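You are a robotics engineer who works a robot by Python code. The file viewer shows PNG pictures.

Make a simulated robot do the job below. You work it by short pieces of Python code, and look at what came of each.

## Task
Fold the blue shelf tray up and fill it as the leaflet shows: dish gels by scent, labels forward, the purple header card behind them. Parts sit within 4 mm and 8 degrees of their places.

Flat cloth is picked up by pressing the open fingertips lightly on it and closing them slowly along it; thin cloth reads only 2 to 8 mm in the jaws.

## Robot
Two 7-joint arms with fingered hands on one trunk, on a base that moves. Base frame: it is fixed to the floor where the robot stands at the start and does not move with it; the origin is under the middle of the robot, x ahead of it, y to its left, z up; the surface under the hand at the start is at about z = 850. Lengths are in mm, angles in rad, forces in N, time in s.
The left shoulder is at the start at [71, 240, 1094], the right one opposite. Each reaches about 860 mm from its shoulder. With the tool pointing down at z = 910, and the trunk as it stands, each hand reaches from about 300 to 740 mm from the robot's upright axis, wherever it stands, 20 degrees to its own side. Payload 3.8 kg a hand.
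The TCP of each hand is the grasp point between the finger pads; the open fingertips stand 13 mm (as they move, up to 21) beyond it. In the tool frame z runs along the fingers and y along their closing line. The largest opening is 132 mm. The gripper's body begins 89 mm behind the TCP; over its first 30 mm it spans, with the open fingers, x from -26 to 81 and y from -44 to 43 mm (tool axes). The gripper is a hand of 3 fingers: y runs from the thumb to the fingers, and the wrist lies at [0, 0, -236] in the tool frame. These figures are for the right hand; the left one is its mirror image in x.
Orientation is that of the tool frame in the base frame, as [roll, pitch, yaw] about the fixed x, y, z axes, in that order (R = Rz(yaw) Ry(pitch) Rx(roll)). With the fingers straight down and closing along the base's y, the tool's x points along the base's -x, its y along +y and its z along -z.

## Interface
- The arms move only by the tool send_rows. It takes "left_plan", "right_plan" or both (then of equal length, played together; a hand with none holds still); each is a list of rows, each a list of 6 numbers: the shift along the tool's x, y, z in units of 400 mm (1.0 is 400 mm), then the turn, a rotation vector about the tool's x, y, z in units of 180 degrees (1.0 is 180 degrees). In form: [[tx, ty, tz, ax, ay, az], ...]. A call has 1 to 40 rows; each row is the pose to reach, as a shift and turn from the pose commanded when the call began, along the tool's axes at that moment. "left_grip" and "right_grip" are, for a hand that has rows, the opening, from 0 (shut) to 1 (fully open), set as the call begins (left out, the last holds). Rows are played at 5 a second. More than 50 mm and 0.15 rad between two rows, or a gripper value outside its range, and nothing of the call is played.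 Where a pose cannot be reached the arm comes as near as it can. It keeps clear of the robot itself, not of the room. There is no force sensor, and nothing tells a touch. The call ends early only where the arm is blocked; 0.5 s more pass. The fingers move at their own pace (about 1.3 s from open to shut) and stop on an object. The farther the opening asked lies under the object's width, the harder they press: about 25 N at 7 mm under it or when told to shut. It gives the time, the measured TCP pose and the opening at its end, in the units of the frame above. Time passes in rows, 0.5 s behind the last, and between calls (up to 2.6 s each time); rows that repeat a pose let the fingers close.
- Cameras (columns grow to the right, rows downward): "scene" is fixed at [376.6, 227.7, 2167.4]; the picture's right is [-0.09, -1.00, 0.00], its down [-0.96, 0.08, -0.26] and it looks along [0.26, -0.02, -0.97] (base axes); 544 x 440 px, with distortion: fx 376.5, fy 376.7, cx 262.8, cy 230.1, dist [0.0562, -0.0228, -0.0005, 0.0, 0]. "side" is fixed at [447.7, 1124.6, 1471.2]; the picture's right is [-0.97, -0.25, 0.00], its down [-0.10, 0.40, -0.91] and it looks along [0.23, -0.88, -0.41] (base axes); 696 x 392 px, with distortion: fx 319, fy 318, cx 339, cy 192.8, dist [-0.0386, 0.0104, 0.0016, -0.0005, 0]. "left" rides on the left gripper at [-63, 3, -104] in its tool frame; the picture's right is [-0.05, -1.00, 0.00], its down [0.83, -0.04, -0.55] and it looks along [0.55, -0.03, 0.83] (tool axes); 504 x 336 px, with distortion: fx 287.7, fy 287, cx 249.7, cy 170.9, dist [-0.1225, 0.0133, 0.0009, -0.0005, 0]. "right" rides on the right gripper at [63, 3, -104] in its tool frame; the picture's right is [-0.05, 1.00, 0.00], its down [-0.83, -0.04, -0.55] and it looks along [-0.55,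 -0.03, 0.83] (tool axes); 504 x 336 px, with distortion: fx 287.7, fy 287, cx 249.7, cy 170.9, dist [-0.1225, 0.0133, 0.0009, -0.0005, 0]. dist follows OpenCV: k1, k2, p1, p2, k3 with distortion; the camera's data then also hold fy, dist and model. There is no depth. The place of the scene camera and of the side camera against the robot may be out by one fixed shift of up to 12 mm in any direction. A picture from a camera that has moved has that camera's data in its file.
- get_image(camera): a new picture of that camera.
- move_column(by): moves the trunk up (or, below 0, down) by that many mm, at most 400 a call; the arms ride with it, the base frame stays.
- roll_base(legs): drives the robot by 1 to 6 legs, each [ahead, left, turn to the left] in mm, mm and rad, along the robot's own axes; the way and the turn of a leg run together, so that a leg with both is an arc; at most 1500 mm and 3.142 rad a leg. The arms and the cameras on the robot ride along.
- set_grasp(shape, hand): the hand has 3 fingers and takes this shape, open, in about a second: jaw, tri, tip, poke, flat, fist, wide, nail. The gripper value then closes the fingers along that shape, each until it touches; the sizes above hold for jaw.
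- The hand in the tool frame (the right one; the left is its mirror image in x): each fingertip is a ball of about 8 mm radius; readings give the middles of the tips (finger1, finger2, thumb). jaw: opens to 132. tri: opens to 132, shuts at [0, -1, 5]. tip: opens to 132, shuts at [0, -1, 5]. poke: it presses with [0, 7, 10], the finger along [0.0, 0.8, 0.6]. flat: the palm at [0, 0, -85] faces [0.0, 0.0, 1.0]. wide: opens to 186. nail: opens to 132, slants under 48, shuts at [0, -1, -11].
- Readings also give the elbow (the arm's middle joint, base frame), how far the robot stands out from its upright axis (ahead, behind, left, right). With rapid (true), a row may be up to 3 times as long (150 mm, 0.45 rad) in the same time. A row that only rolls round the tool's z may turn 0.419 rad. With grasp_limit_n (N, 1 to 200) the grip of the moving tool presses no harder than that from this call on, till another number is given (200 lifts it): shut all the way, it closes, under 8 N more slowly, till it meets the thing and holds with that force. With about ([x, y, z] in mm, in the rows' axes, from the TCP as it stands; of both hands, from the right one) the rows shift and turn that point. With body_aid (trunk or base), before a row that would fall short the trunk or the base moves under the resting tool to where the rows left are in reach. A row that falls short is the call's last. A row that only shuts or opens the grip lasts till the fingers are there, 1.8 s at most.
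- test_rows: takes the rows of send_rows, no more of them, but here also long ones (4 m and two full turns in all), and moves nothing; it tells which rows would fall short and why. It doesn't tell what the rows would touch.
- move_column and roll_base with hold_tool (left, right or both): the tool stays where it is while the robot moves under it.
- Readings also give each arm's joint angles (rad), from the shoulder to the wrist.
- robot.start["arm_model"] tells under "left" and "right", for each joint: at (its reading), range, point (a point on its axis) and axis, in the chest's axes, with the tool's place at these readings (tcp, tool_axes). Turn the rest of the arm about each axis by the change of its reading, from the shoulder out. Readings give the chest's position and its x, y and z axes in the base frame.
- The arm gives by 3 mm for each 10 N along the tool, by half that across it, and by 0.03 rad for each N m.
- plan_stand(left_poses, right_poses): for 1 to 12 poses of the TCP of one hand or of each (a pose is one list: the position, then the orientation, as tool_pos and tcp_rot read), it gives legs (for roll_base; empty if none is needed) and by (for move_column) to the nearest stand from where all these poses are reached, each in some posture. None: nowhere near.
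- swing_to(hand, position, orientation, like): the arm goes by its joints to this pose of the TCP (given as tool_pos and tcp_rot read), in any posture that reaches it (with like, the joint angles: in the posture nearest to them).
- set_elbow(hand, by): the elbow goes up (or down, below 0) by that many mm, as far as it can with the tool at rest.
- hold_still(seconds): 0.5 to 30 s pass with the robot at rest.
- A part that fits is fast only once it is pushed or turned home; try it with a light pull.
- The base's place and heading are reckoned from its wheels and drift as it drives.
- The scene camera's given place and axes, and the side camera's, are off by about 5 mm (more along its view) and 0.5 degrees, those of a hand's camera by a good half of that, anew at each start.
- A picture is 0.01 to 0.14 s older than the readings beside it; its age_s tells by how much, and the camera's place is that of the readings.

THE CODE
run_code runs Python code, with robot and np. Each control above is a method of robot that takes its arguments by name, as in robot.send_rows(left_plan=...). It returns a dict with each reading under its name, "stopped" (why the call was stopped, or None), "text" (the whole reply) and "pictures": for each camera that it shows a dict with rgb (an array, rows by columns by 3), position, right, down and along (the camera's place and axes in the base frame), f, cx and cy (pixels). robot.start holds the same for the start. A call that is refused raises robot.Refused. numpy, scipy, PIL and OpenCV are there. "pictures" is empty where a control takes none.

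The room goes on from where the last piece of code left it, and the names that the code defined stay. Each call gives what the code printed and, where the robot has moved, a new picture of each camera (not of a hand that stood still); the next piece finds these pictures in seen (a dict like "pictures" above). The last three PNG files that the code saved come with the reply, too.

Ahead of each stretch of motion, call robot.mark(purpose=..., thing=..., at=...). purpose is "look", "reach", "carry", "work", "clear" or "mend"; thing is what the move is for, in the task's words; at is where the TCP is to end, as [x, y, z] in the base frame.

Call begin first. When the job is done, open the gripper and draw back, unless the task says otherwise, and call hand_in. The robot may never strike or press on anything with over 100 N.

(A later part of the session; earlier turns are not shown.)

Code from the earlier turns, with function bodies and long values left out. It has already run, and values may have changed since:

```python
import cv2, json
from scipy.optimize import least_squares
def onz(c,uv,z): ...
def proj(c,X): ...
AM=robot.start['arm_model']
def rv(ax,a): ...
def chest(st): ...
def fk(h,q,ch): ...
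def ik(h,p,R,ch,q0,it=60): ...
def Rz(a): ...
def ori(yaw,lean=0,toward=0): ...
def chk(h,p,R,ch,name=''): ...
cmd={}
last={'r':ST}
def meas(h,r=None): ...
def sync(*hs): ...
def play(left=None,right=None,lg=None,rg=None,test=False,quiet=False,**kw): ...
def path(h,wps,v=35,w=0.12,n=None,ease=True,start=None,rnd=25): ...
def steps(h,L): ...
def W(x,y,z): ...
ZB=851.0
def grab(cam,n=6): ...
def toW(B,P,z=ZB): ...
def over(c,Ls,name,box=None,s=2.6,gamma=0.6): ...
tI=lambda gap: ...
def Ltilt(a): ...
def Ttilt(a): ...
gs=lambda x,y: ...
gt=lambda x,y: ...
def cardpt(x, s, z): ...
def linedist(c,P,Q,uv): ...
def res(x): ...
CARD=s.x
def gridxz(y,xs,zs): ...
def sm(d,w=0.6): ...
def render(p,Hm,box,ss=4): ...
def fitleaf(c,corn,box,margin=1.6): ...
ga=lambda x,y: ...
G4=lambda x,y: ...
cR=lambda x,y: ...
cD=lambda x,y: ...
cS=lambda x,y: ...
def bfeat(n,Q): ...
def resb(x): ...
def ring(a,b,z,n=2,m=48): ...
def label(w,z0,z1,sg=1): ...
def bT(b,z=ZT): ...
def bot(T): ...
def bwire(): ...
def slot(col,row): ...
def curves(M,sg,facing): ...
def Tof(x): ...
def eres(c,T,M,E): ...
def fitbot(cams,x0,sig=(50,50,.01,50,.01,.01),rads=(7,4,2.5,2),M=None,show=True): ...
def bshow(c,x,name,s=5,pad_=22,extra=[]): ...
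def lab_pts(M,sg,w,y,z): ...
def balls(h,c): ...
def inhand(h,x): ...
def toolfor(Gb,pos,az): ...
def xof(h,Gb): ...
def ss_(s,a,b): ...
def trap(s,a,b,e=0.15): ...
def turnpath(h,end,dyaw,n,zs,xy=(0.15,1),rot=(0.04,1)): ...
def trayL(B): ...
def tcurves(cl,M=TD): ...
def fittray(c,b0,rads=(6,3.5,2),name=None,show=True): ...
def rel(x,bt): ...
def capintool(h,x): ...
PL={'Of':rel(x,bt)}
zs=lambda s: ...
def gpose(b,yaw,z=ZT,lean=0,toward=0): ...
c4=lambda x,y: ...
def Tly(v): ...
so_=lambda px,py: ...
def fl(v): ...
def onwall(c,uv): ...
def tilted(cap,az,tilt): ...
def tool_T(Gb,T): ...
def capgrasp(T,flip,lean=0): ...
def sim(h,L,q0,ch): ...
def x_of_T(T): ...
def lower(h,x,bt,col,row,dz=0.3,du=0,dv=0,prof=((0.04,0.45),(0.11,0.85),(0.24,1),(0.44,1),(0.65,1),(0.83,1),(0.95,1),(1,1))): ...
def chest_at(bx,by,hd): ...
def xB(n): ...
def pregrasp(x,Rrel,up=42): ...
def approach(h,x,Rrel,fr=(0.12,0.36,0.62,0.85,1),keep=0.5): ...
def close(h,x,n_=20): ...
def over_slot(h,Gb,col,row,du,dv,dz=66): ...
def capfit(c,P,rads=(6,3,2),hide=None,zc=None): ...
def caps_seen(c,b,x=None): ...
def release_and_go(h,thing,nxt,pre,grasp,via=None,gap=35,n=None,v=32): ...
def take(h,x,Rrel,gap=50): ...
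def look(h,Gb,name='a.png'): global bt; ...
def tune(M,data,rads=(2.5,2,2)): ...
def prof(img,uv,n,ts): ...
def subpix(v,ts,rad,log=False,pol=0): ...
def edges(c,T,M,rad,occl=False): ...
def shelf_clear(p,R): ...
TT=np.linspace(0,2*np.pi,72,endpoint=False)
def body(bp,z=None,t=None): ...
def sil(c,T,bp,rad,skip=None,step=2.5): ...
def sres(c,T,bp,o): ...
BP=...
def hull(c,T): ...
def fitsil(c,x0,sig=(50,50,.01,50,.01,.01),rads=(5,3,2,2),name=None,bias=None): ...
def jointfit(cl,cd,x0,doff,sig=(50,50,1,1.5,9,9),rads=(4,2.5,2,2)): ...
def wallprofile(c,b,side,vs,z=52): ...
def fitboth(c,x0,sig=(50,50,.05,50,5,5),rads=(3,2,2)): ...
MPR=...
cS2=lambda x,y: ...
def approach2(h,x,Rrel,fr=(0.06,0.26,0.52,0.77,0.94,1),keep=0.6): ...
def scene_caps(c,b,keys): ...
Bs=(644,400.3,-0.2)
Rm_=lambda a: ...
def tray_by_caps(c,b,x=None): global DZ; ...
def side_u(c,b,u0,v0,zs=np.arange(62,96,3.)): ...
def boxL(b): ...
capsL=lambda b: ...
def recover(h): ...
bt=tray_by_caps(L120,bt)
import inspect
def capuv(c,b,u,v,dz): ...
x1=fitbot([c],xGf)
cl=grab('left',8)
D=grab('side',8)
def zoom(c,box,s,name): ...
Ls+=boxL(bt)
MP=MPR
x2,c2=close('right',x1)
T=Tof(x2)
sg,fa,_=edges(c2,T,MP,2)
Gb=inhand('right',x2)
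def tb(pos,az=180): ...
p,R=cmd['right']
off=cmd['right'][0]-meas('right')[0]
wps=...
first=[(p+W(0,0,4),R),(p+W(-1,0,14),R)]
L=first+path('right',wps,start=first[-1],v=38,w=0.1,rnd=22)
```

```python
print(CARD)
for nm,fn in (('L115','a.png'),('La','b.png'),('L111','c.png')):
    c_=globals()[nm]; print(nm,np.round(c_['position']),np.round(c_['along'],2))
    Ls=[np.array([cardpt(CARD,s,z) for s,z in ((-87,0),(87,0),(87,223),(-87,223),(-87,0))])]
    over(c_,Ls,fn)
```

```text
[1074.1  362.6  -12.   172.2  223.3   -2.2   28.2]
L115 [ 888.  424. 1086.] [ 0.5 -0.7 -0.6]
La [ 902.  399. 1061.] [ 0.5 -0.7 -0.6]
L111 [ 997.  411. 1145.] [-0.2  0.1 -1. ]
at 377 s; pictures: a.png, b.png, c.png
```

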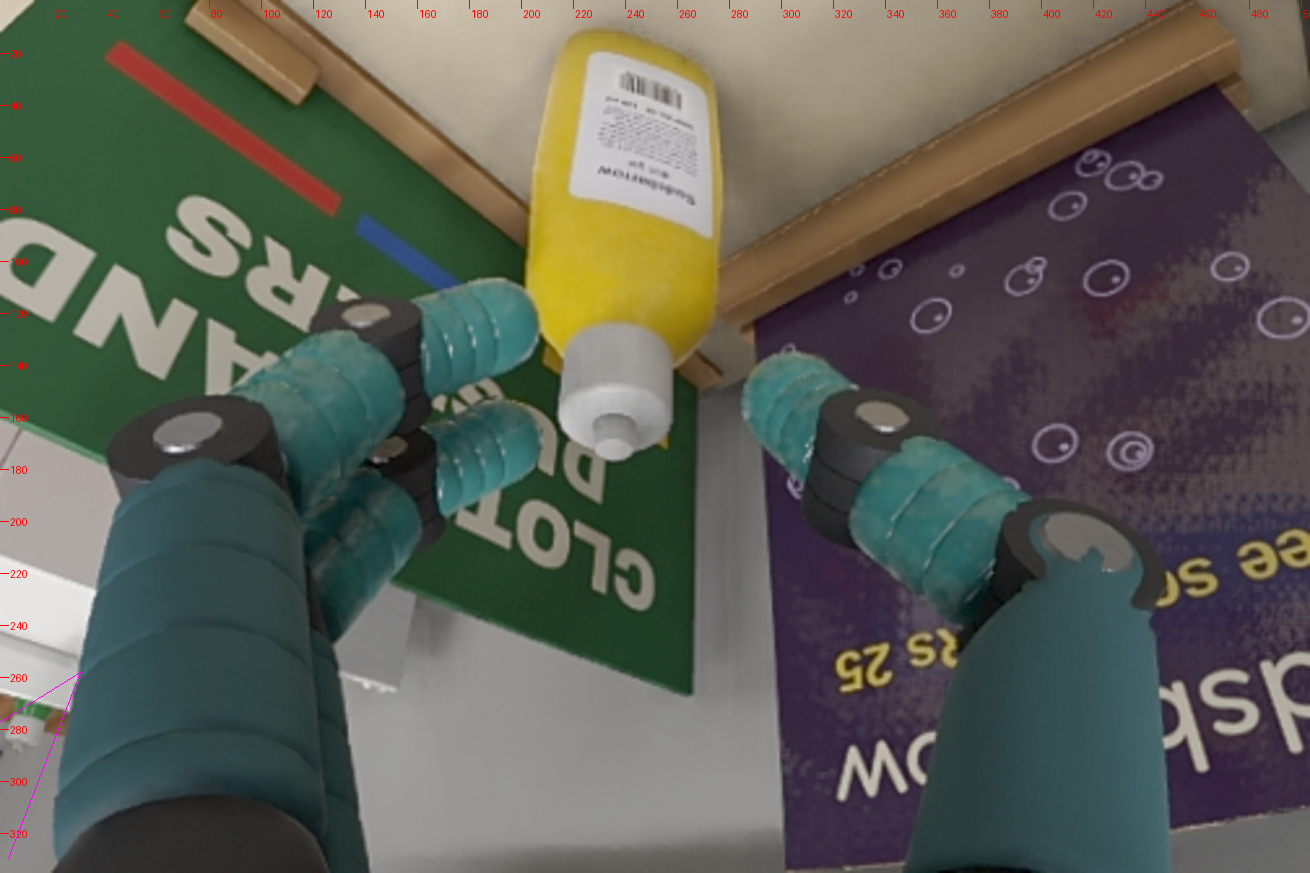

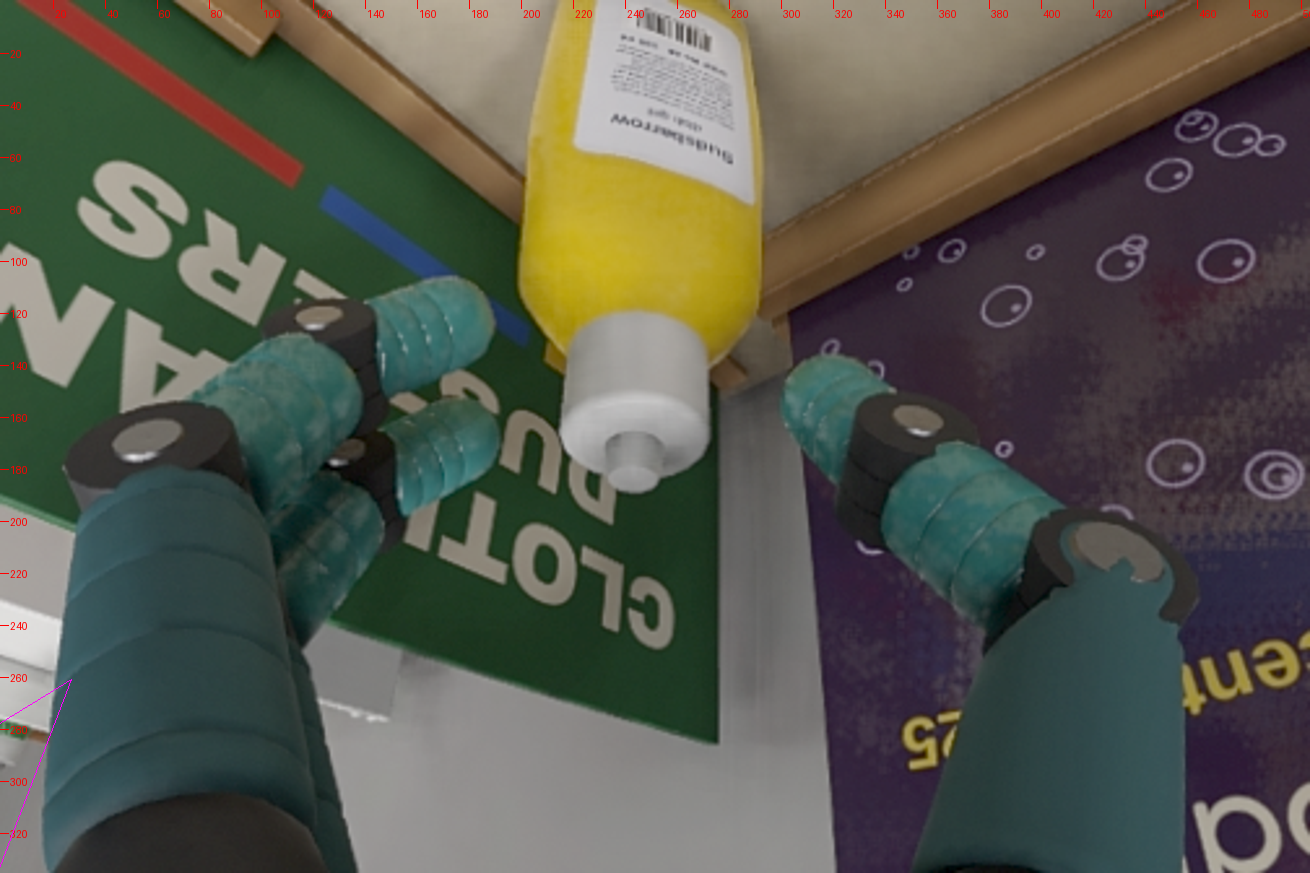

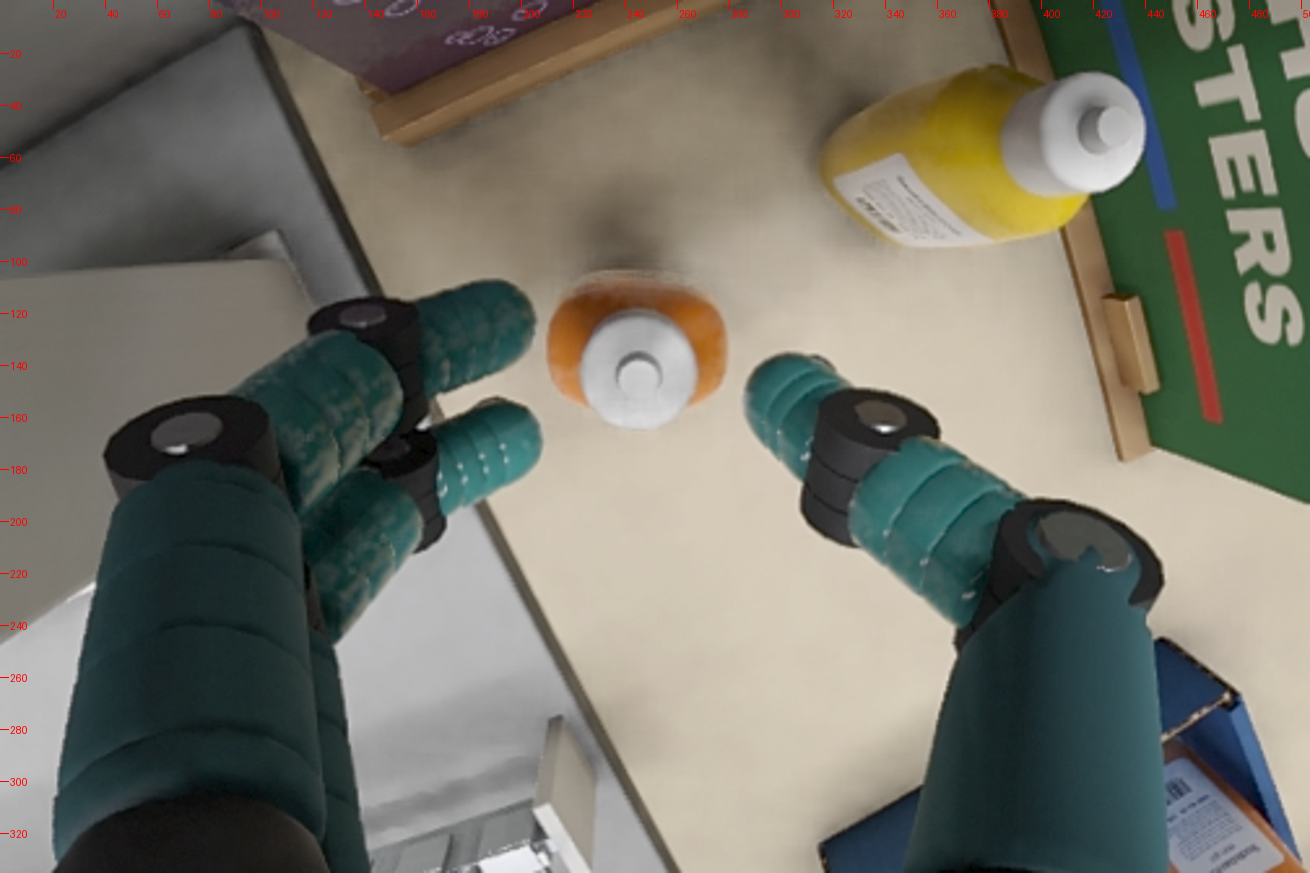

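```python
def sidepose(yaw,al,lean=0,twist=0):
    """tool axes for a side pinch on a card of given yaw (0: print to -x); al: angle of the fingers from straight down; lean>0: top backward"""
    a=np.radians(al); z=W(0,np.sin(a),-np.cos(a)); x=W(0,np.cos(a),np.sin(a)); y=np.cross(z,x)
    return Rz(yaw)@rv([0,1,0],np.radians(lean))@Rz(twist)@np.c_[x,y,z]
print(sidepose(0,70))
GIN,GDN=22,26
Cc=np.array(CARD,float); Cc[:2]+=(-2,2)
gp=cardpt(Cc,-1+GIN/86.1,223.3-GDN); print(gp)
for st in [(249,272,30),(233.5,242.3,30),(240,250,24),(250,255,20)]:
    ch=chest_at(*st); print(st, 'dist to table',356.6-(0.979*st[0]-0.204*st[1]))
    for al in (70,):
        chk('right',gp,sidepose(-12,al,-2,-5),ch,'pick')
        chk('right',gp+W(0,0,35),sidepose(-12,al,-2,-5),ch,'lift')
        chk('right',W(706,402-86+GIN,852+223-GDN),sidepose(0,al,0,0),ch,'place')
        chk('right',W(715,402-86+GIN,915+223-GDN),sidepose(0,al,0,0),ch,'above')
    chk('right',*tb((681,401,852)),ch,'Gb'); chk('right',*tb((725,401,917)),ch,'Gb above')
    chk('left',W(638,458,987),ori(0),ch,'Ym')
print(AM['right']['range'],AM['left']['range'])
```

```text
[[ 0.   1.   0. ]
 [ 0.3  0.   0.9]
 [ 0.9  0.  -0.3]]
[1051.3  303.5 1045.7]
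(249, 272, 30) dist to table 168.31700000000004
pick right margin 0.88 [1.15, 1.09, -0.01, 1.14, 1.78, -1.12, 0.72] elbow [ 724.6   -6.2 1012.7] wrist [ 983.6   91.6 1125.8]
lift right margin 0.87 [1.24, 1.24, -0.26, 1.13, 2.0, -1.03, 0.72] elbow [ 727.3  -24.1 1058.5] wrist [ 983.4   91.6 1160.8]
place right margin 0.18 [-0.16, 1.75, 0.62, 2.33, 2.43, -0.35, 0.81] elbow [ 608.1 -165.7 1151.5] wrist [ 706.4  115.9 1129.6]
above right margin 0.24 [0.16, 1.69, 0.58, 2.27, 2.28, -0.57, 1.13] elbow [ 618.8 -161.2 1134.3] wrist [ 715.1  115.9 1192.8]
Gb right margin 0.34 [2.55, 1.01, -1.76, 2.18, 1.71, -1.39, 0.54] elbow [ 699.2  129.5 1299.9] wrist [ 593.   394.  1209.4]
Gb above right margin 0.42 [2.55, 1.09, -1.66, 2.0, 1.78, -1.53, 0.31] elbow [ 699.5  102.7 1300.7] wrist [ 636.9  394.  1274.4]
Ym left margin 0.28 [2.08, 0.63, -1.15, 1.7, -1.38, 1.73, -0.54] elbow [ 463.4  695.1 1170.7] wrist [ 638.   458.  1223.4]
(233.5, 242.3, 30) dist to table 177.43270000000004
pick right margin 0.93 [1.28, 1.13, -0.28, 1.04, 1.94, -1.01, 0.66] elbow [ 720.5  -22.8 1041.2] wrist [ 983.6   91.6 1125.8]
lift right margin 0.95 [1.36, 1.15, -0.29, 1.02, 1.92, -1.05, 0.71] elbow [ 724.7  -18.8 1059.4] wrist [ 983.5   91.6 1160.8]
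place right margin 0.21 [0.53, 1.58, 0.05, 2.31, 1.98, -0.49, 1.23] elbow [ 630.7 -171.3 1092.1] wrist [ 706.1  115.7 1129.8]
above right margin 0.29 [0.55, 1.89, 0.08, 2.22, 2.57, -0.4, 0.88] elbow [ 613.6 -165.6 1192.1] wrist [ 715.2  115.7 1192.7]
Gb right margin 0.46 [2.42, 0.95, -1.64, 2.05, 1.66, -1.48, 0.5] elbow [ 697.9  121.  1272.1] wrist [ 592.9  394.  1209.5]
Gb above right margin 0.44 [2.53, 1.01, -1.66, 1.87, 1.76, -1.53, 0.26] elbow [ 685.3   99.8 1297.5] wrist [ 637.   394.  1274.4]
Ym left margin 0.25 [2.05, 0.66, -1.13, 1.64, -1.41, 1.75, -0.63] elbow [ 441.6  676.1 1164.3] wrist [ 637.6  458.  1223.4]
(240, 250, 24) dist to table 172.64000000000001
pick right margin 0.91 [1.43, 1.01, -0.39, 0.94, 1.93, -1.03, 0.61] elbow [ 715.1  -14.1 1047.5] wrist [ 983.7   91.5 1125.9]
lift right margin 0.89 [1.5, 1.03, -0.4, 0.92, 1.91, -1.07, 0.66] elbow [ 718.8  -10.3 1066.4] wrist [ 983.7   91.6 1160.8]
place right margin 0.24 [0.81, 1.05, 0.04, 2.27, 1.64, -1.01, 1.4] elbow [ 634.3 -116.   954.5] wrist [ 706.1  115.5 1129.7]
above right margin 0.31 [0.99, 1.12, 0.05, 2.2, 1.73, -1.07, 1.48] elbow [ 663.1 -102.9  995.2] wrist [ 715.   115.6 1192.7]
Gb right margin 0.52 [2.43, 0.84, -1.61, 1.99, 1.66, -1.47, 0.45] elbow [ 685.   116.5 1272.8] wrist [ 592.9  393.9 1209.4]
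Gb above right margin 0.44 [2.52, 0.9, -1.63, 1.81, 1.76, -1.51, 0.22] elbow [ 672.1   98.  1298.7] wrist [ 636.9  394.  1274.4]
Ym left margin 0.24 [2.0, 0.79, -1.09, 1.78, -1.39, 1.77, -0.52] elbow [ 468.1  695.9 1159.2] wrist [ 637.7  458.1 1223.4]
(250, 255, 20) dist to table 163.87
pick right margin 0.88 [1.5, 0.95, -0.47, 0.91, 1.96, -1.01, 0.6] elbow [ 713.9  -15.2 1052.6] wrist [ 983.5   91.6 1125.8]
lift right margin 0.86 [1.57, 0.97, -0.49, 0.9, 1.95, -1.05, 0.64] elbow [ 717.2  -12.1 1072.4] wrist [ 983.5   91.6 1160.8]
place right margin 0.25 [0.9, 0.93, -0.01, 2.26, 1.59, -1.1, 1.41] elbow [633.6 -98.  933.7] wrist [ 706.   115.9 1129.9]
above right margin 0.32 [1.09, 0.9, 0.05, 2.19, 1.63, -1.25, 1.5] elbow [666.7 -66.2 960.5] wrist [ 715.   115.8 1192.9]
Gb right margin 0.53 [2.44, 0.76, -1.59, 1.97, 1.66, -1.45, 0.44] elbow [ 680.2  115.3 1274.5] wrist [ 592.9  393.9 1209.4]
Gb above right margin 0.45 [2.46, 0.82, -1.52, 1.79, 1.72, -1.56, 0.22] elbow [ 677.2   97.8 1284.5] wrist [ 636.9  394.  1274.4]
Ym left margin 0.23 [1.96, 0.88, -1.06, 1.89, -1.37, 1.78, -0.43] elbow [ 489.9  709.2 1156.1] wrist [ 637.7  458.1 1223.5]
[[-1.15192, 2.96706], [-0.40143, 2.56563], [-2.56563, 2.56563], [0.03491, 2.51327], [-2.86234, 2.86234], [-2.00713, 2.00713], [-3.00197, 3.00197]] [[-1.15192, 2.96706], [-0.40143, 2.56563], [-2.56563, 2.56563], [0.03491, 2.51327], [-2.86234, 2.86234], [-2.00713, 2.00713], [-3.00197, 3.00197]]
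at 377 s; pictures: none, as the robot has not moved
```

```python
wps=[tb((836,-320,884),176.5),tb((765,-318,925),177),tb((700,-300,985),178),tb((688,-180,990),179),tb((690,70,990)),tb((708,165,965)),tb((720,232,932))]
L=first+path('right',wps,start=first[-1],v=38,w=0.1,rnd=22)
print(len(L),steps('right',L)); t=play(right=L,test=True)
ch=chest(last['r']); o=sim('right',L,last['r']['right_joint angles'],ch); print(np.round(o[-1][0],2),o[-1][2][3])
b0=np.array(last['r']['robot x, y, heading'],float); print(b0)
def arcleg(b0,b1):
    th=np.radians(b1[2])-b0[2]; d=(Rz(-np.degrees(b0[2]))@W(b1[0]-b0[0],b1[1]-b0[1],0))[:2]
    V=np.array([[np.sin(th),-(1-np.cos(th))],[1-np.cos(th),np.sin(th)]])/th; return [*np.linalg.solve(V,d),th]
def arcpt(b0,leg,s):
    th=leg[2]*s; V=np.array([[np.sin(th),-(1-np.cos(th))],[1-np.cos(th),np.sin(th)]])/leg[2]; d=Rz(np.degrees(b0[2]))@W(*(V@np.array(leg[:2])),0)
    return (b0[0]+d[0],b0[1]+d[1],np.degrees(b0[2]+th))
leg=arcleg(b0,(232,240,28)); print(leg); q=o[-1][0]
for s in np.linspace(.1,1,10):
    st=arcpt(b0,leg,s); chs=chest_at(*st); q,e,pts=ik('right',*L[-1],chs,q); pl,_,ptl,_=fk('left',last['r']['left_joint angles'],chs)
    print(np.round(st,1),'table %.0f'%(356.6-(0.979*st[0]-0.204*st[1])),np.round(q,2),'%.3f'%e,pts[3],'left',np.round(pl),np.round(ptl[3]))
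print(last['r']['stands out'])
# bottle base along the carry
for p_,R_ in L[::2]: print(np.round(p_+R_@Gb[0]))
```

```text
24 (np.float64(37.14287386195892), 0.007039254544087437)
every row is in reach
right fingertips at the last pose, as now bent (base frame): [[710.0, 246.0, 1061.0], [732.0, 242.0, 1070.0], [721.0, 211.0, 1066.0]]
[ 2.5  0.3 -1.3  1.4  1.7 -1.5 -0.3] [ 535.7  -56.9 1261.6]
[222.2 162.2  -0.2]
[np.float64(20.597438431946195), np.float64(77.38093803536509), np.float64(0.7076921905584123)]
[225.6 169.4  -8.5] table 170 [ 2.4  0.5 -1.4  1.5  1.7 -1.5 -0.2] 0.000 [ 555.5  -63.1 1264.8] left [ 528.  668. 1059.] [ 248.  689. 1192.]
[228.6 176.9  -4.4] table 169 [ 2.4  0.6 -1.4  1.6  1.7 -1.6 -0.1] 0.000 [ 574.2  -67.6 1267.3] left [ 495.  696. 1059.] [ 214.  697. 1192.]
[230.9 184.5  -0.4] table 168 [ 2.4  0.7 -1.4  1.7  1.7 -1.6 -0.1] 0.000 [ 591.6  -70.6 1268.9] left [ 460.  721. 1059.] [ 179.  702. 1192.]
[232.8 192.3   3.7] table 168 [ 2.4  0.8 -1.4  1.8  1.7 -1.6 -0. ] 0.000 [ 607.7  -72.4 1269.7] left [ 423.  744. 1059.] [ 145.  705. 1192.]
[234.1 200.2   7.7] table 168 [ 2.4  0.9 -1.4  1.9  1.7 -1.6  0. ] 0.000 [ 622.4  -73.2 1269.7] left [ 385.  764. 1059.] [ 110.  706. 1192.]
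[234.8 208.2  11.8] table 169 [ 2.4  1.  -1.4  1.9  1.7 -1.6  0.1] 0.000 [ 635.4  -73.3 1268.7] left [ 346.  781. 1059.] [  75.  703. 1192.]
[234.9 216.2  15.8] table 171 [ 2.4  1.1 -1.4  2.   1.7 -1.6  0.1] 0.000 [ 646.7  -72.8 1266.7] left [ 305.  795. 1059.] [  41.  699. 1192.]
[234.5 224.2  19.9] table 173 [ 2.4  1.2 -1.4  2.1  1.7 -1.6  0.1] 0.000 [ 656.1  -71.9 1263.4] left [ 264.  807. 1059.] [   7.  692. 1192.]
[233.5 232.1  23.9] table 175 [ 2.4  1.4 -1.4  2.2  1.8 -1.7  0.1] 0.000 [ 663.3  -70.8 1258.8] left [ 221.  815. 1059.] [ -27.  683. 1192.]
[232. 240.  28.] table 178 [ 2.4  1.5 -1.4  2.2  1.8 -1.7  0.1] 0.000 [ 668.3  -69.5 1252.4] left [ 179.  821. 1059.] [ -59.  671. 1192.]
[733.0, 280.0, 604.0, 490.0]
[ 845. -318.  852.]
[ 839. -319.  876.]
[ 785. -319.  913.]
[ 729. -308.  958.]
[ 697. -266.  986.]
[ 689. -193.  989.]
[ 688. -119.  990.]
[689. -46. 990.]
[690.  28. 990.]
[696. 100. 982.]
[709. 170. 962.]
[719. 224. 936.]
at 377 s; pictures: scene, side
```

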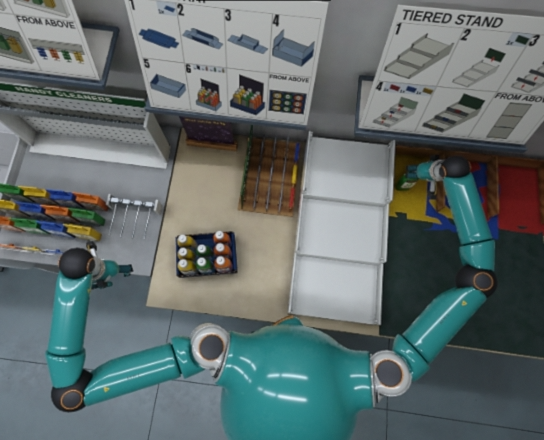

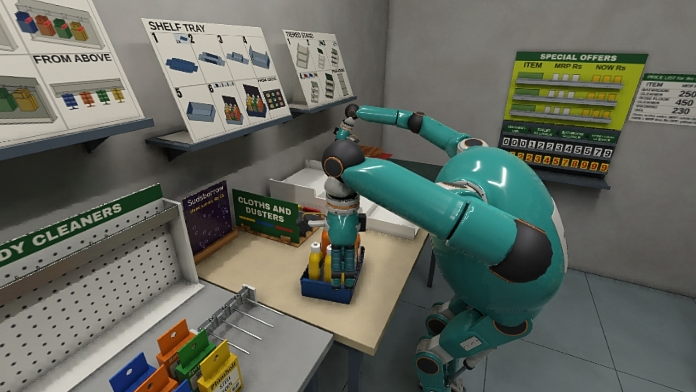

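```python
q=np.array(last['r']['left_joint angles'])
for s in np.linspace(.2,1,5):
    st=arcpt(b0,leg,s); q,e,pts=ik('left',*meas('left'),chest_at(*st),q); print(np.round(q,2).tolist(),'%.3f'%e,pts[3])
robot.mark(purpose='carry',thing='last green dish gel',at=np.round(tb((680.5,401.9,852))[0],1).tolist())
r=play(right=L)
c=grab('right',4); x3=fitbot([c],xof('right',Gb),sig=(50,50,.7,50,5,5)); Gb=inhand('right',x3); print(capintool('right',x3))
T=Tof(x3); sg,fa,_=edges(c,T,MP,2); over(c,[T[0]+C@T[1].T for C in curves(MP,sg,fa)]+boxL(bt),'a.png')
```

```text
[2.01, 2.28, -1.24, 2.02, -1.13, 1.84, -0.95] 0.001 [ 285.7  712.  1203.4]
[2.01, 2.03, -1.19, 2.01, -1.13, 1.82, -0.86] 0.001 [ 292.5  739.7 1209.4]
[2.03, 1.77, -1.16, 1.96, -1.15, 1.81, -0.78] 0.001 [ 300.4  759.9 1210.9]
[2.06, 1.51, -1.16, 1.88, -1.18, 1.81, -0.74] 0.001 [ 305.3  770.3 1211.1]
[2.1, 1.25, -1.17, 1.77, -1.22, 1.81, -0.74] 0.001 [ 305.1  770.7 1212.4]
t 382.7 stopped None
  right [ 719.1  230.8 1069.6] err [-0.4  2.7 -0.2] rot [0.3 0.1 0. ] gap 17.3 q [2.46, 0.35, -1.33, 1.35, 1.66, -1.52, -0.25] elb [536.7, -58.0, 1262.9]
bottle [722.0, 232.0, 931.6, -180.4, -0.9, -1.2] n 104 mad 0.34
[1.5 3.2 4.3]
at 383 s; pictures: scene, right, side, a.png
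```

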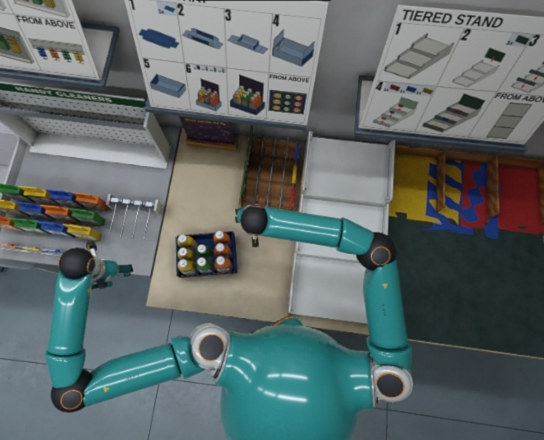

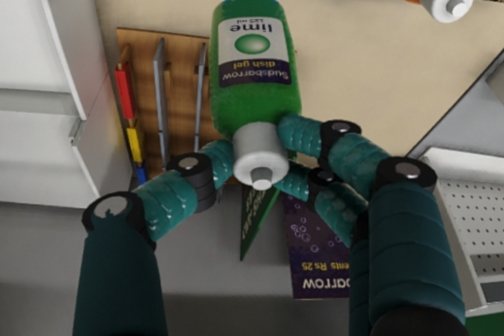

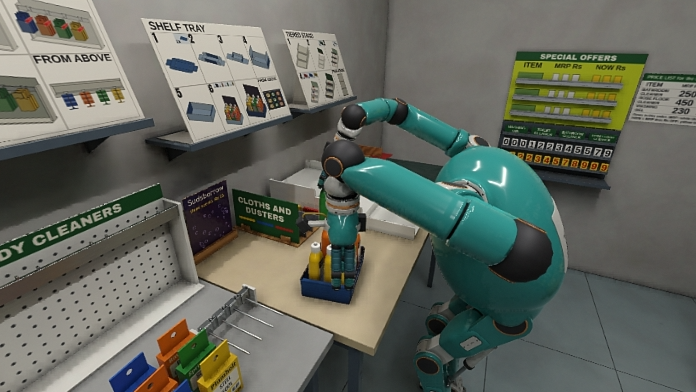

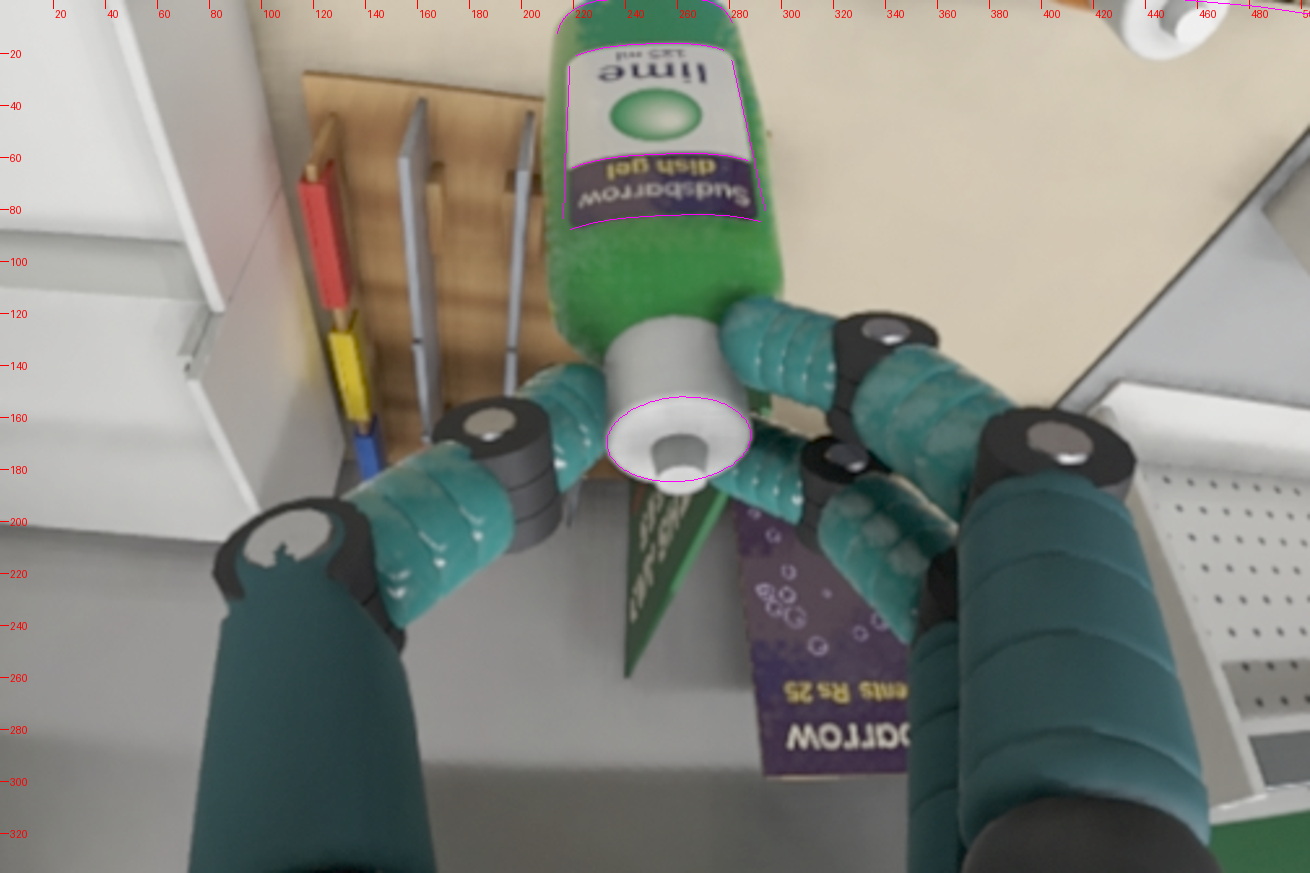

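```python
R383=grab('right',8); L383=grab('left',8)
b0=np.array(last['r']['robot x, y, heading'],float); leg=[float(v) for v in arcleg(b0,(232,240,28))]
robot.mark(purpose='carry',thing='last green dish gel',at=np.round(tb((680.5,401.9,852))[0],1).tolist())
r=robot.roll_base(legs=[leg],hold_tool='both'); print(r['text'][:400]); 
pr={h:cmd[h] for h in ('left','right')}
last['r']=r; sync()
for h in ('left','right'): print(h,np.round(meas(h)[0],1),np.round(meas(h)[0]-pr[h][0],1),r[h+'_joint angles'],r[h+'_finger_gap'])
print(r['robot x, y, heading'],r['stopped'])
R384=grab('right',8); L384=grab('left',8)
over(R384,boxL(bt),'a.png'); over(L384,boxL(bt),'b.png')
```

```text
time_s: 388.6
left_tool_pos: [567.5, 630.7, 1058.9]
left_tcp_rot: [3.14, -0.001, -2.898]
left_finger_gap: 34.5
left_shape: jaw
left_fingertips: [[-12.0, 26.3, 4.8], [11.9, 25.2, 4.8], [0.1, -26.4, 4.0]]
left_joint angles: [2.124, 1.257, -1.194, 1.777, -1.21, 1.808, -0.733]
left_elbow: [314.8, 767.6, 1216.0]
right_tool_pos: [717.3, 221.9, 1069.3]
right_tcp_rot: [3.138, 0.379, -3.135]
right_finger_g
left [ 567.5  630.7 1058.9] [ 5.5 -7.3 -1.1] [2.124, 1.257, -1.194, 1.777, -1.21, 1.808, -0.733] 34.5
right [ 717.3  221.9 1069.3] [-2.2 -6.2 -0.5] [2.381, 1.487, -1.381, 2.255, 1.775, -1.695, 0.152] 17.3
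[231.5, 237.7, 0.469] None
at 389 s; pictures: scene, right, left, side, a.png, b.png
```

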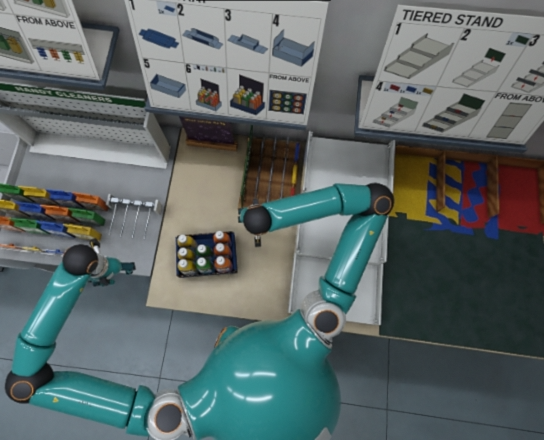

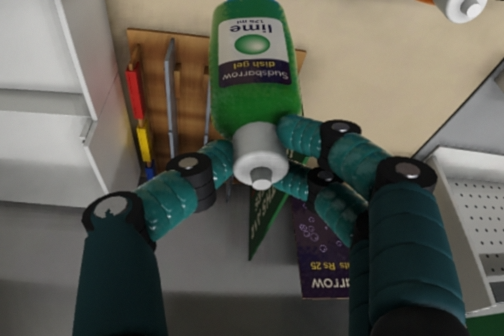

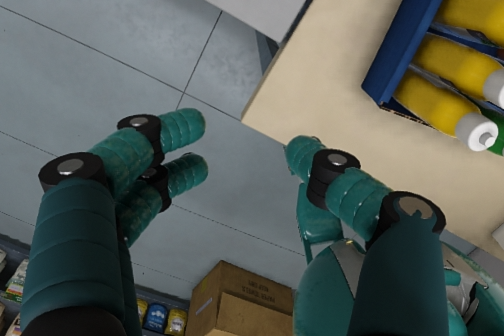

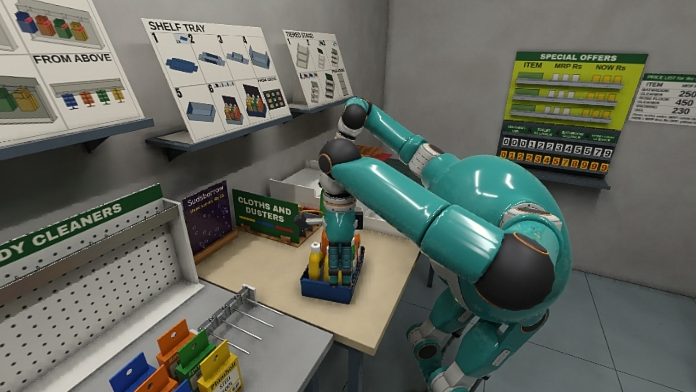

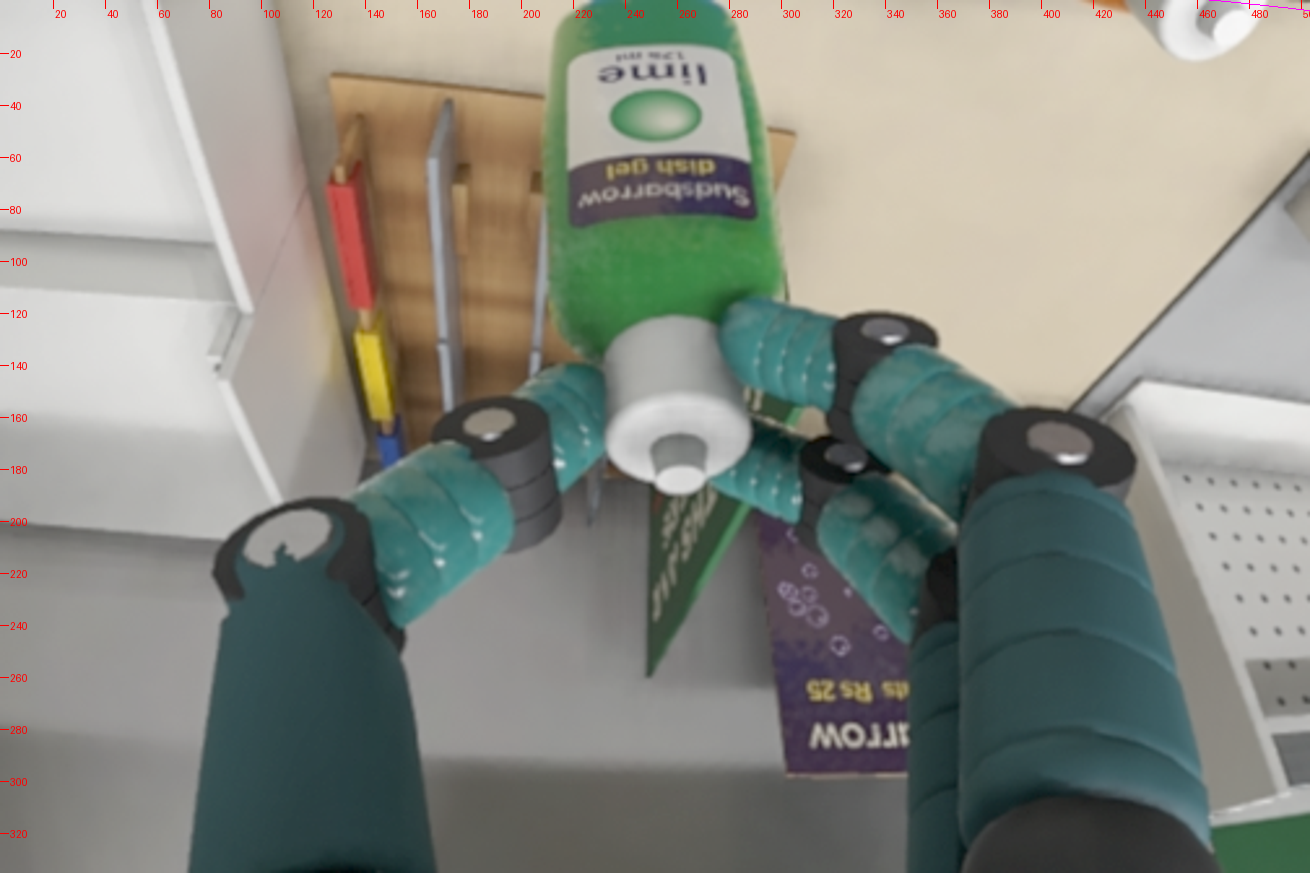

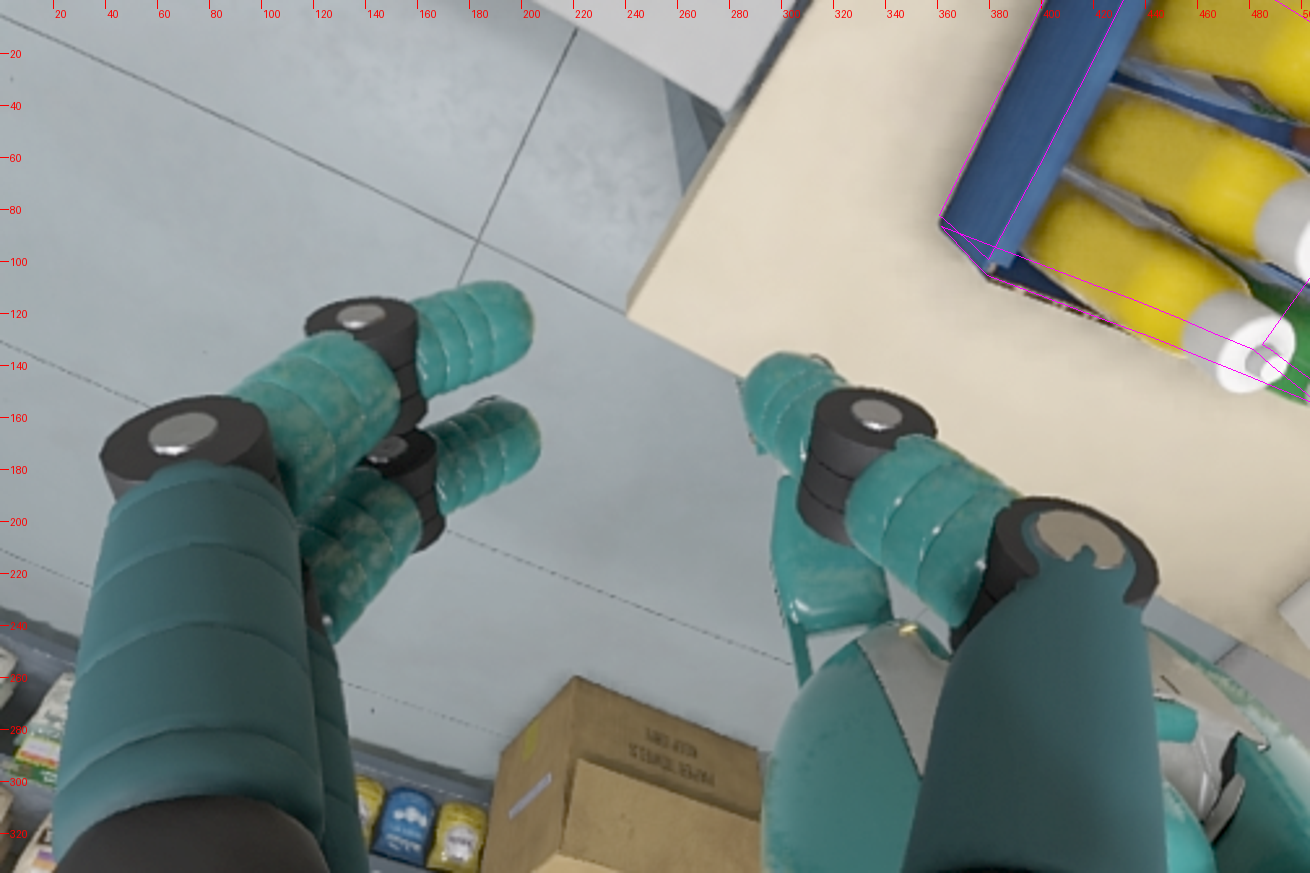

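```python
for h in ('left','right'): cmd[h]=recover(h)
def flowdrift(A,B,boxes,zs):
    a=cv2.cvtColor(np.clip(A['rgb'],0,255).astype('u1'),cv2.COLOR_RGB2GRAY); b=cv2.cvtColor(np.clip(B['rgb'],0,255).astype('u1'),cv2.COLOR_RGB2GRAY)
    out=[]
    for uv,z in zip(boxes,zs):
        P=onz(A,np.array(uv,float),z); g0=proj(B,P)
        n_,st,_=cv2.calcOpticalFlowPyrLK(a,b,np.float32([[uv]]),np.float32([[g0]]),winSize=(15,15),maxLevel=0,flags=cv2.OPTFLOW_USE_INITIAL_FLOW)
        Q=onz(B,n_[0,0].astype(float),z); out.append((P,Q)); print(uv,np.round(P,1),np.round(Q-P,1))
    return out
o1=flowdrift(R383,R384,[(117,28),(448,12),(432,147),(294,298),(240,259)],[856,997,870,1071.7,1013])
o2=flowdrift(L383,L384,[(367,85),(386,104),(492,134),(246,118)],[849,903,997,848.4])
P=np.array([p[:2] for p,q in o1+o2]); Q=np.array([q[:2] for p,q in o1+o2])
f=lambda v:((P-W(643,402,0)[:2])@Rz(v[2])[:2,:2].T+W(643,402,0)[:2]+v[:2]-Q).ravel()
s=least_squares(f,[0,0,0],loss='soft_l1'); print(np.round(s.x,2),np.round(s.fun,1))
```

```text
left 7 [ 567.7  630.5 1058.8] fit 0.1 vs measured [ 0.2 -0.2 -0.1] [0.  0.1 0.1]
right 7 [ 718.4  220.6 1069.7] fit 0.3 vs measured [ 1.1 -1.3  0.4] [0. 0. 0.]
(117, 28) [759.8  94.9 856. ] [-0.6 -2.3  0. ]
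(448, 12) [683.6 341.3 997. ] [-1.1 -3.4  0. ]
(432, 147) [965.5 526.3 870. ] [-1.2 -4.   0. ]
(294, 298) [1039.4  283.1 1071.7] [-6.6 -3.3  0. ]
(240, 259) [1037.3  208.4 1013. ] [-2.8 -2.7  0. ]
(367, 85) [575.5 499.2 849. ] [-0.5 -1.1  0. ]
(386, 104) [573.2 498.2 903. ] [ 0.  -1.2  0. ]
(492, 134) [599.8 465.  997. ] [-0.2 -1.4  0. ]
(246, 118) [492.9 617.5 848.4] [-1.  -0.3  0. ]
[-1.2 -1.6 -0.2] [-1.9  0.1 -0.3  1.6  0.6  0.9  4.8 -0.1  0.7 -0.6 -0.2 -0.3 -0.8 -0.2 -0.8 -0.1  0.7 -0.7]
at 389 s; pictures: scene, side
```

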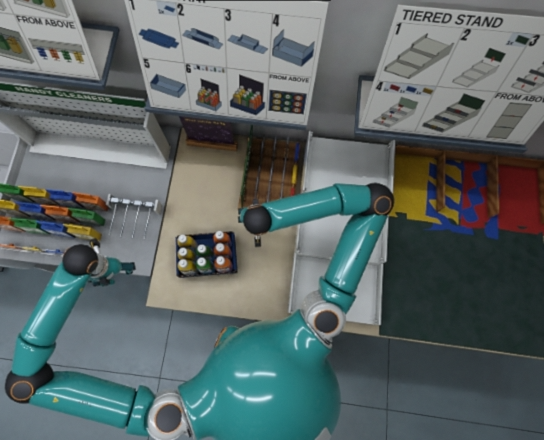

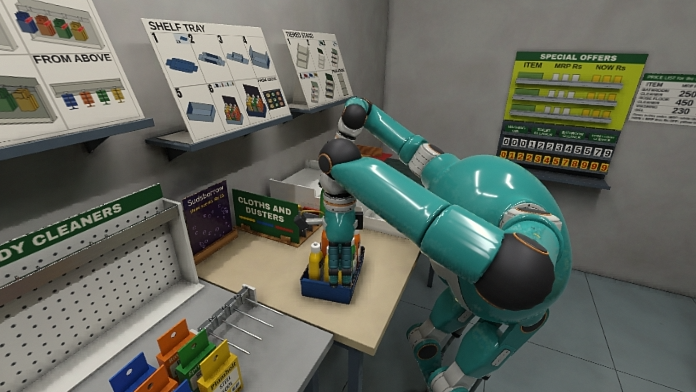

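```python
btL=np.array([642.8,400.5,-0.4]); bt=np.array([641.5,400.0,-0.4]); TYAW=-0.4
x3=fitbot([R384],xof('right',Gb),sig=(50,50,.7,50,5,5)); Gb=inhand('right',x3)
wps=[over_slot('right',Gb,'G','b',54,-110,70),over_slot('right',Gb,'G','b',54,-22,67),over_slot('right',Gb,'G','b',42,-1,66),over_slot('right',Gb,'G','b',25,0,66)]
L=path('right',wps,v=24,rnd=12); print(len(L),steps('right',L))
for p_,R_ in L: print(np.round(Rz(-bt[2])@(p_+R_@Gb[0]-W(bt[0],bt[1],ZB)),1))
t=play(right=L,test=True)
```

```text
bottle [721.4, 220.1, 930.9, 178.9, -1.3, -1.6] n 103 mad 0.32
11 (np.float64(21.975196670324955), 0.011834662981915673)
[  83.3 -171.7   79. ]
[  85.5 -153.8   76.4]
[  88.3 -131.5   73.1]
[  90.7 -109.3   70.3]
[ 91.  -87.4  69.2]
[ 91.  -65.6  68.5]
[ 91.  -43.8  67.7]
[ 89.4 -22.4  67. ]
[79.  -4.6 66.2]
[67.2 -0.3 66. ]
[62. -0. 66.]
every row is in reach
right fingertips at the last pose, as now bent (base frame): [[693.0, 415.0, 1047.0], [716.0, 413.0, 1055.0], [705.0, 382.0, 1052.0]]
at 389 s; pictures: scene, side
```

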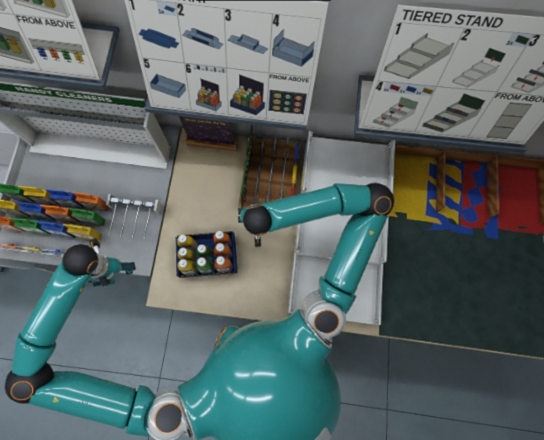

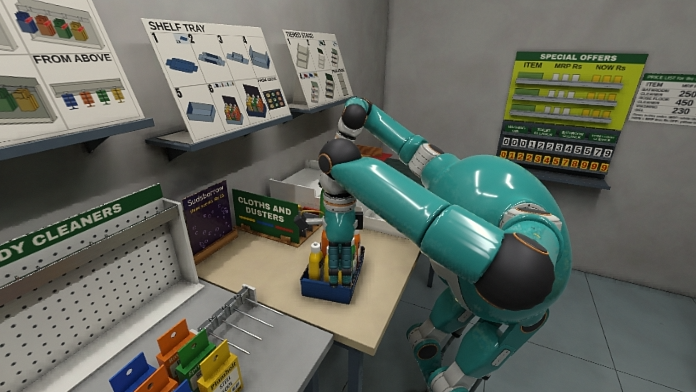

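```python
r=play(right=L)
x,c=look('right',Gb); Gb=inhand('right',x); R391=c
```

```text
t 391.1 stopped None
  right [ 703.   398.3 1055.8] err [-0.3 -0.   0.3] rot [0.1 0.1 0.2] gap 17.3 q [2.39, 0.93, -1.43, 1.85, 1.71, -1.64, 0.29] elb [692.5, 99.7, 1269.2]
bottle [705.3, 401.4, 917.4, 179.9, 0.2, -0.6] n 105 mad 0.31
tray [643.2, 400.0, -1.3] n 1 {4: (1, -0.0)}
  caps ['Ob', 'Yb'] [643.1 401.9  -1.3] res [ 0.2  0.3 -0.2 -0.3]
in tray: by caps [62.2 -0.1 66.4  0.3] by edges [62.   2.8 66.4  1.3]
at 391 s; pictures: scene, right, side, a.png
```

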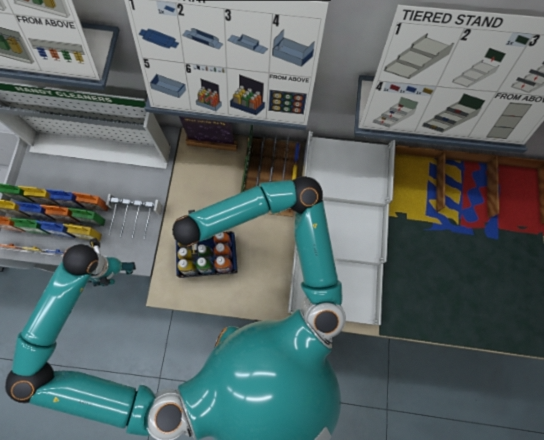

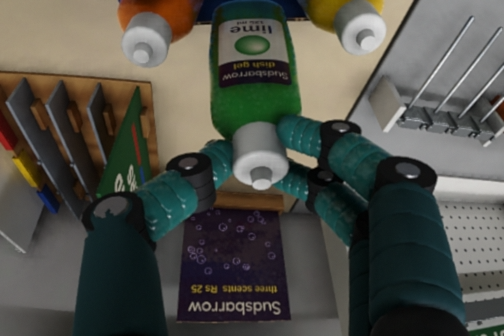

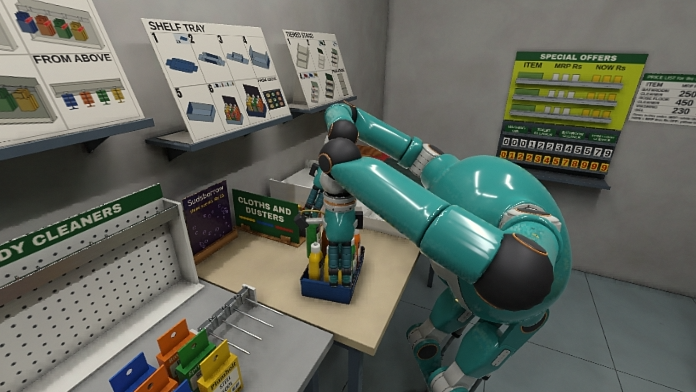

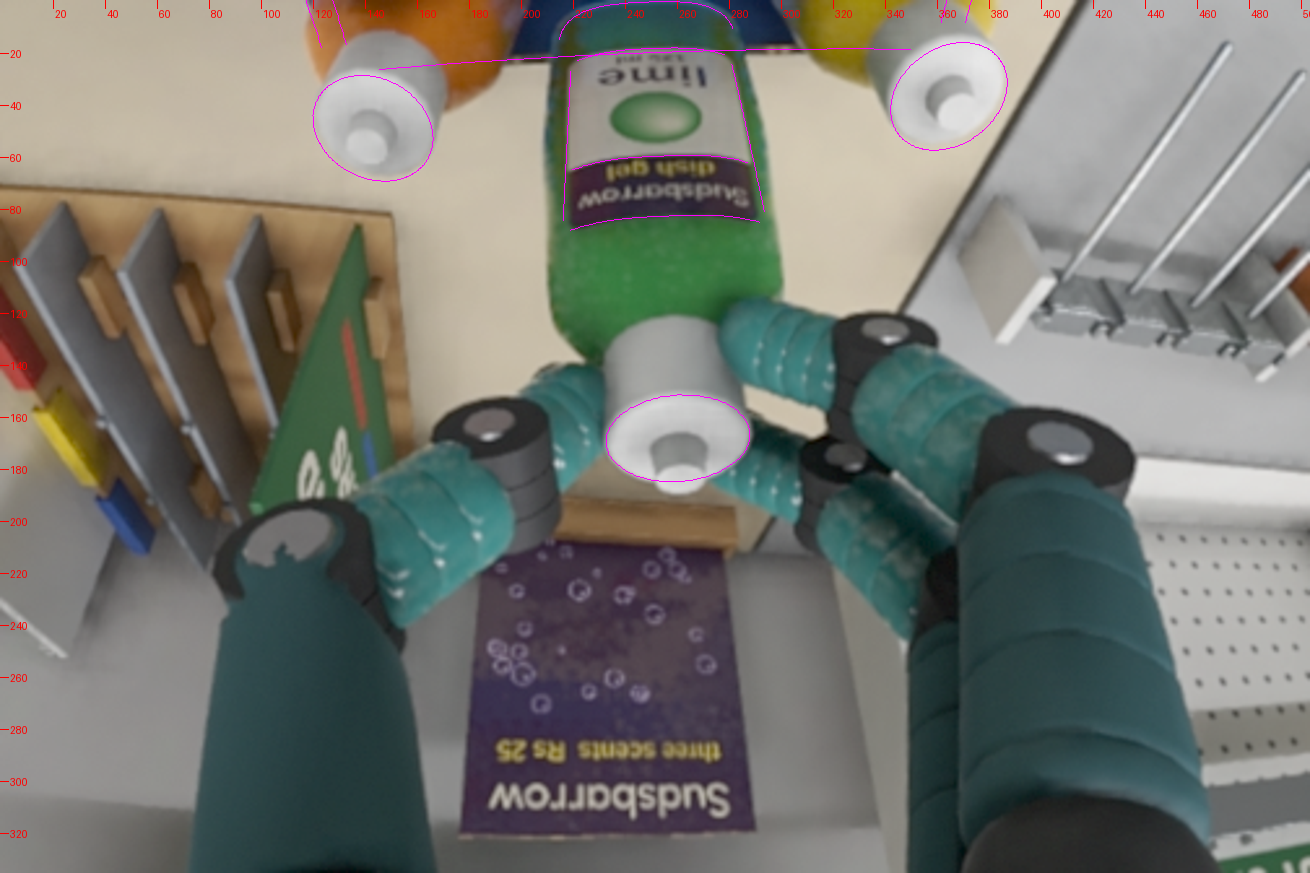

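```python
R391=grab('right',10)
L,Gb=lower('right',x,bt,'G','b',dz=62,du=1.5,prof=((0.0,0.15),(0.1,0.45),(0.3,0.75),(0.7,0.93),(1,1)))
r=play(right=L,quiet=True)
x,c=look('right',Gb); Gb=inhand('right',x); R392=grab('right',10)
```

```text
shift [-22.4   0.9  -4.4] turn [-0.2  0.6 -0.3]
bottle [680.4, 400.9, 913.0, 178.3, -0.6, 0.2] n 86 mad 0.46
tray [641.2, 402.0, 0.9] n 2 {0: (1, 0.0), 4: (1, 0.0)}
  caps ['Om', 'Ob', 'Yb'] [641.6 402.   -0.1] res [ 0.3 -0.1  0.2  0.  -0.4  0.1]
in tray: by caps [38.8 -0.8 62.  -1.3] by edges [39.1 -1.7 62.  -2.6]
at 393 s; pictures: scene, right, side, a.png
```

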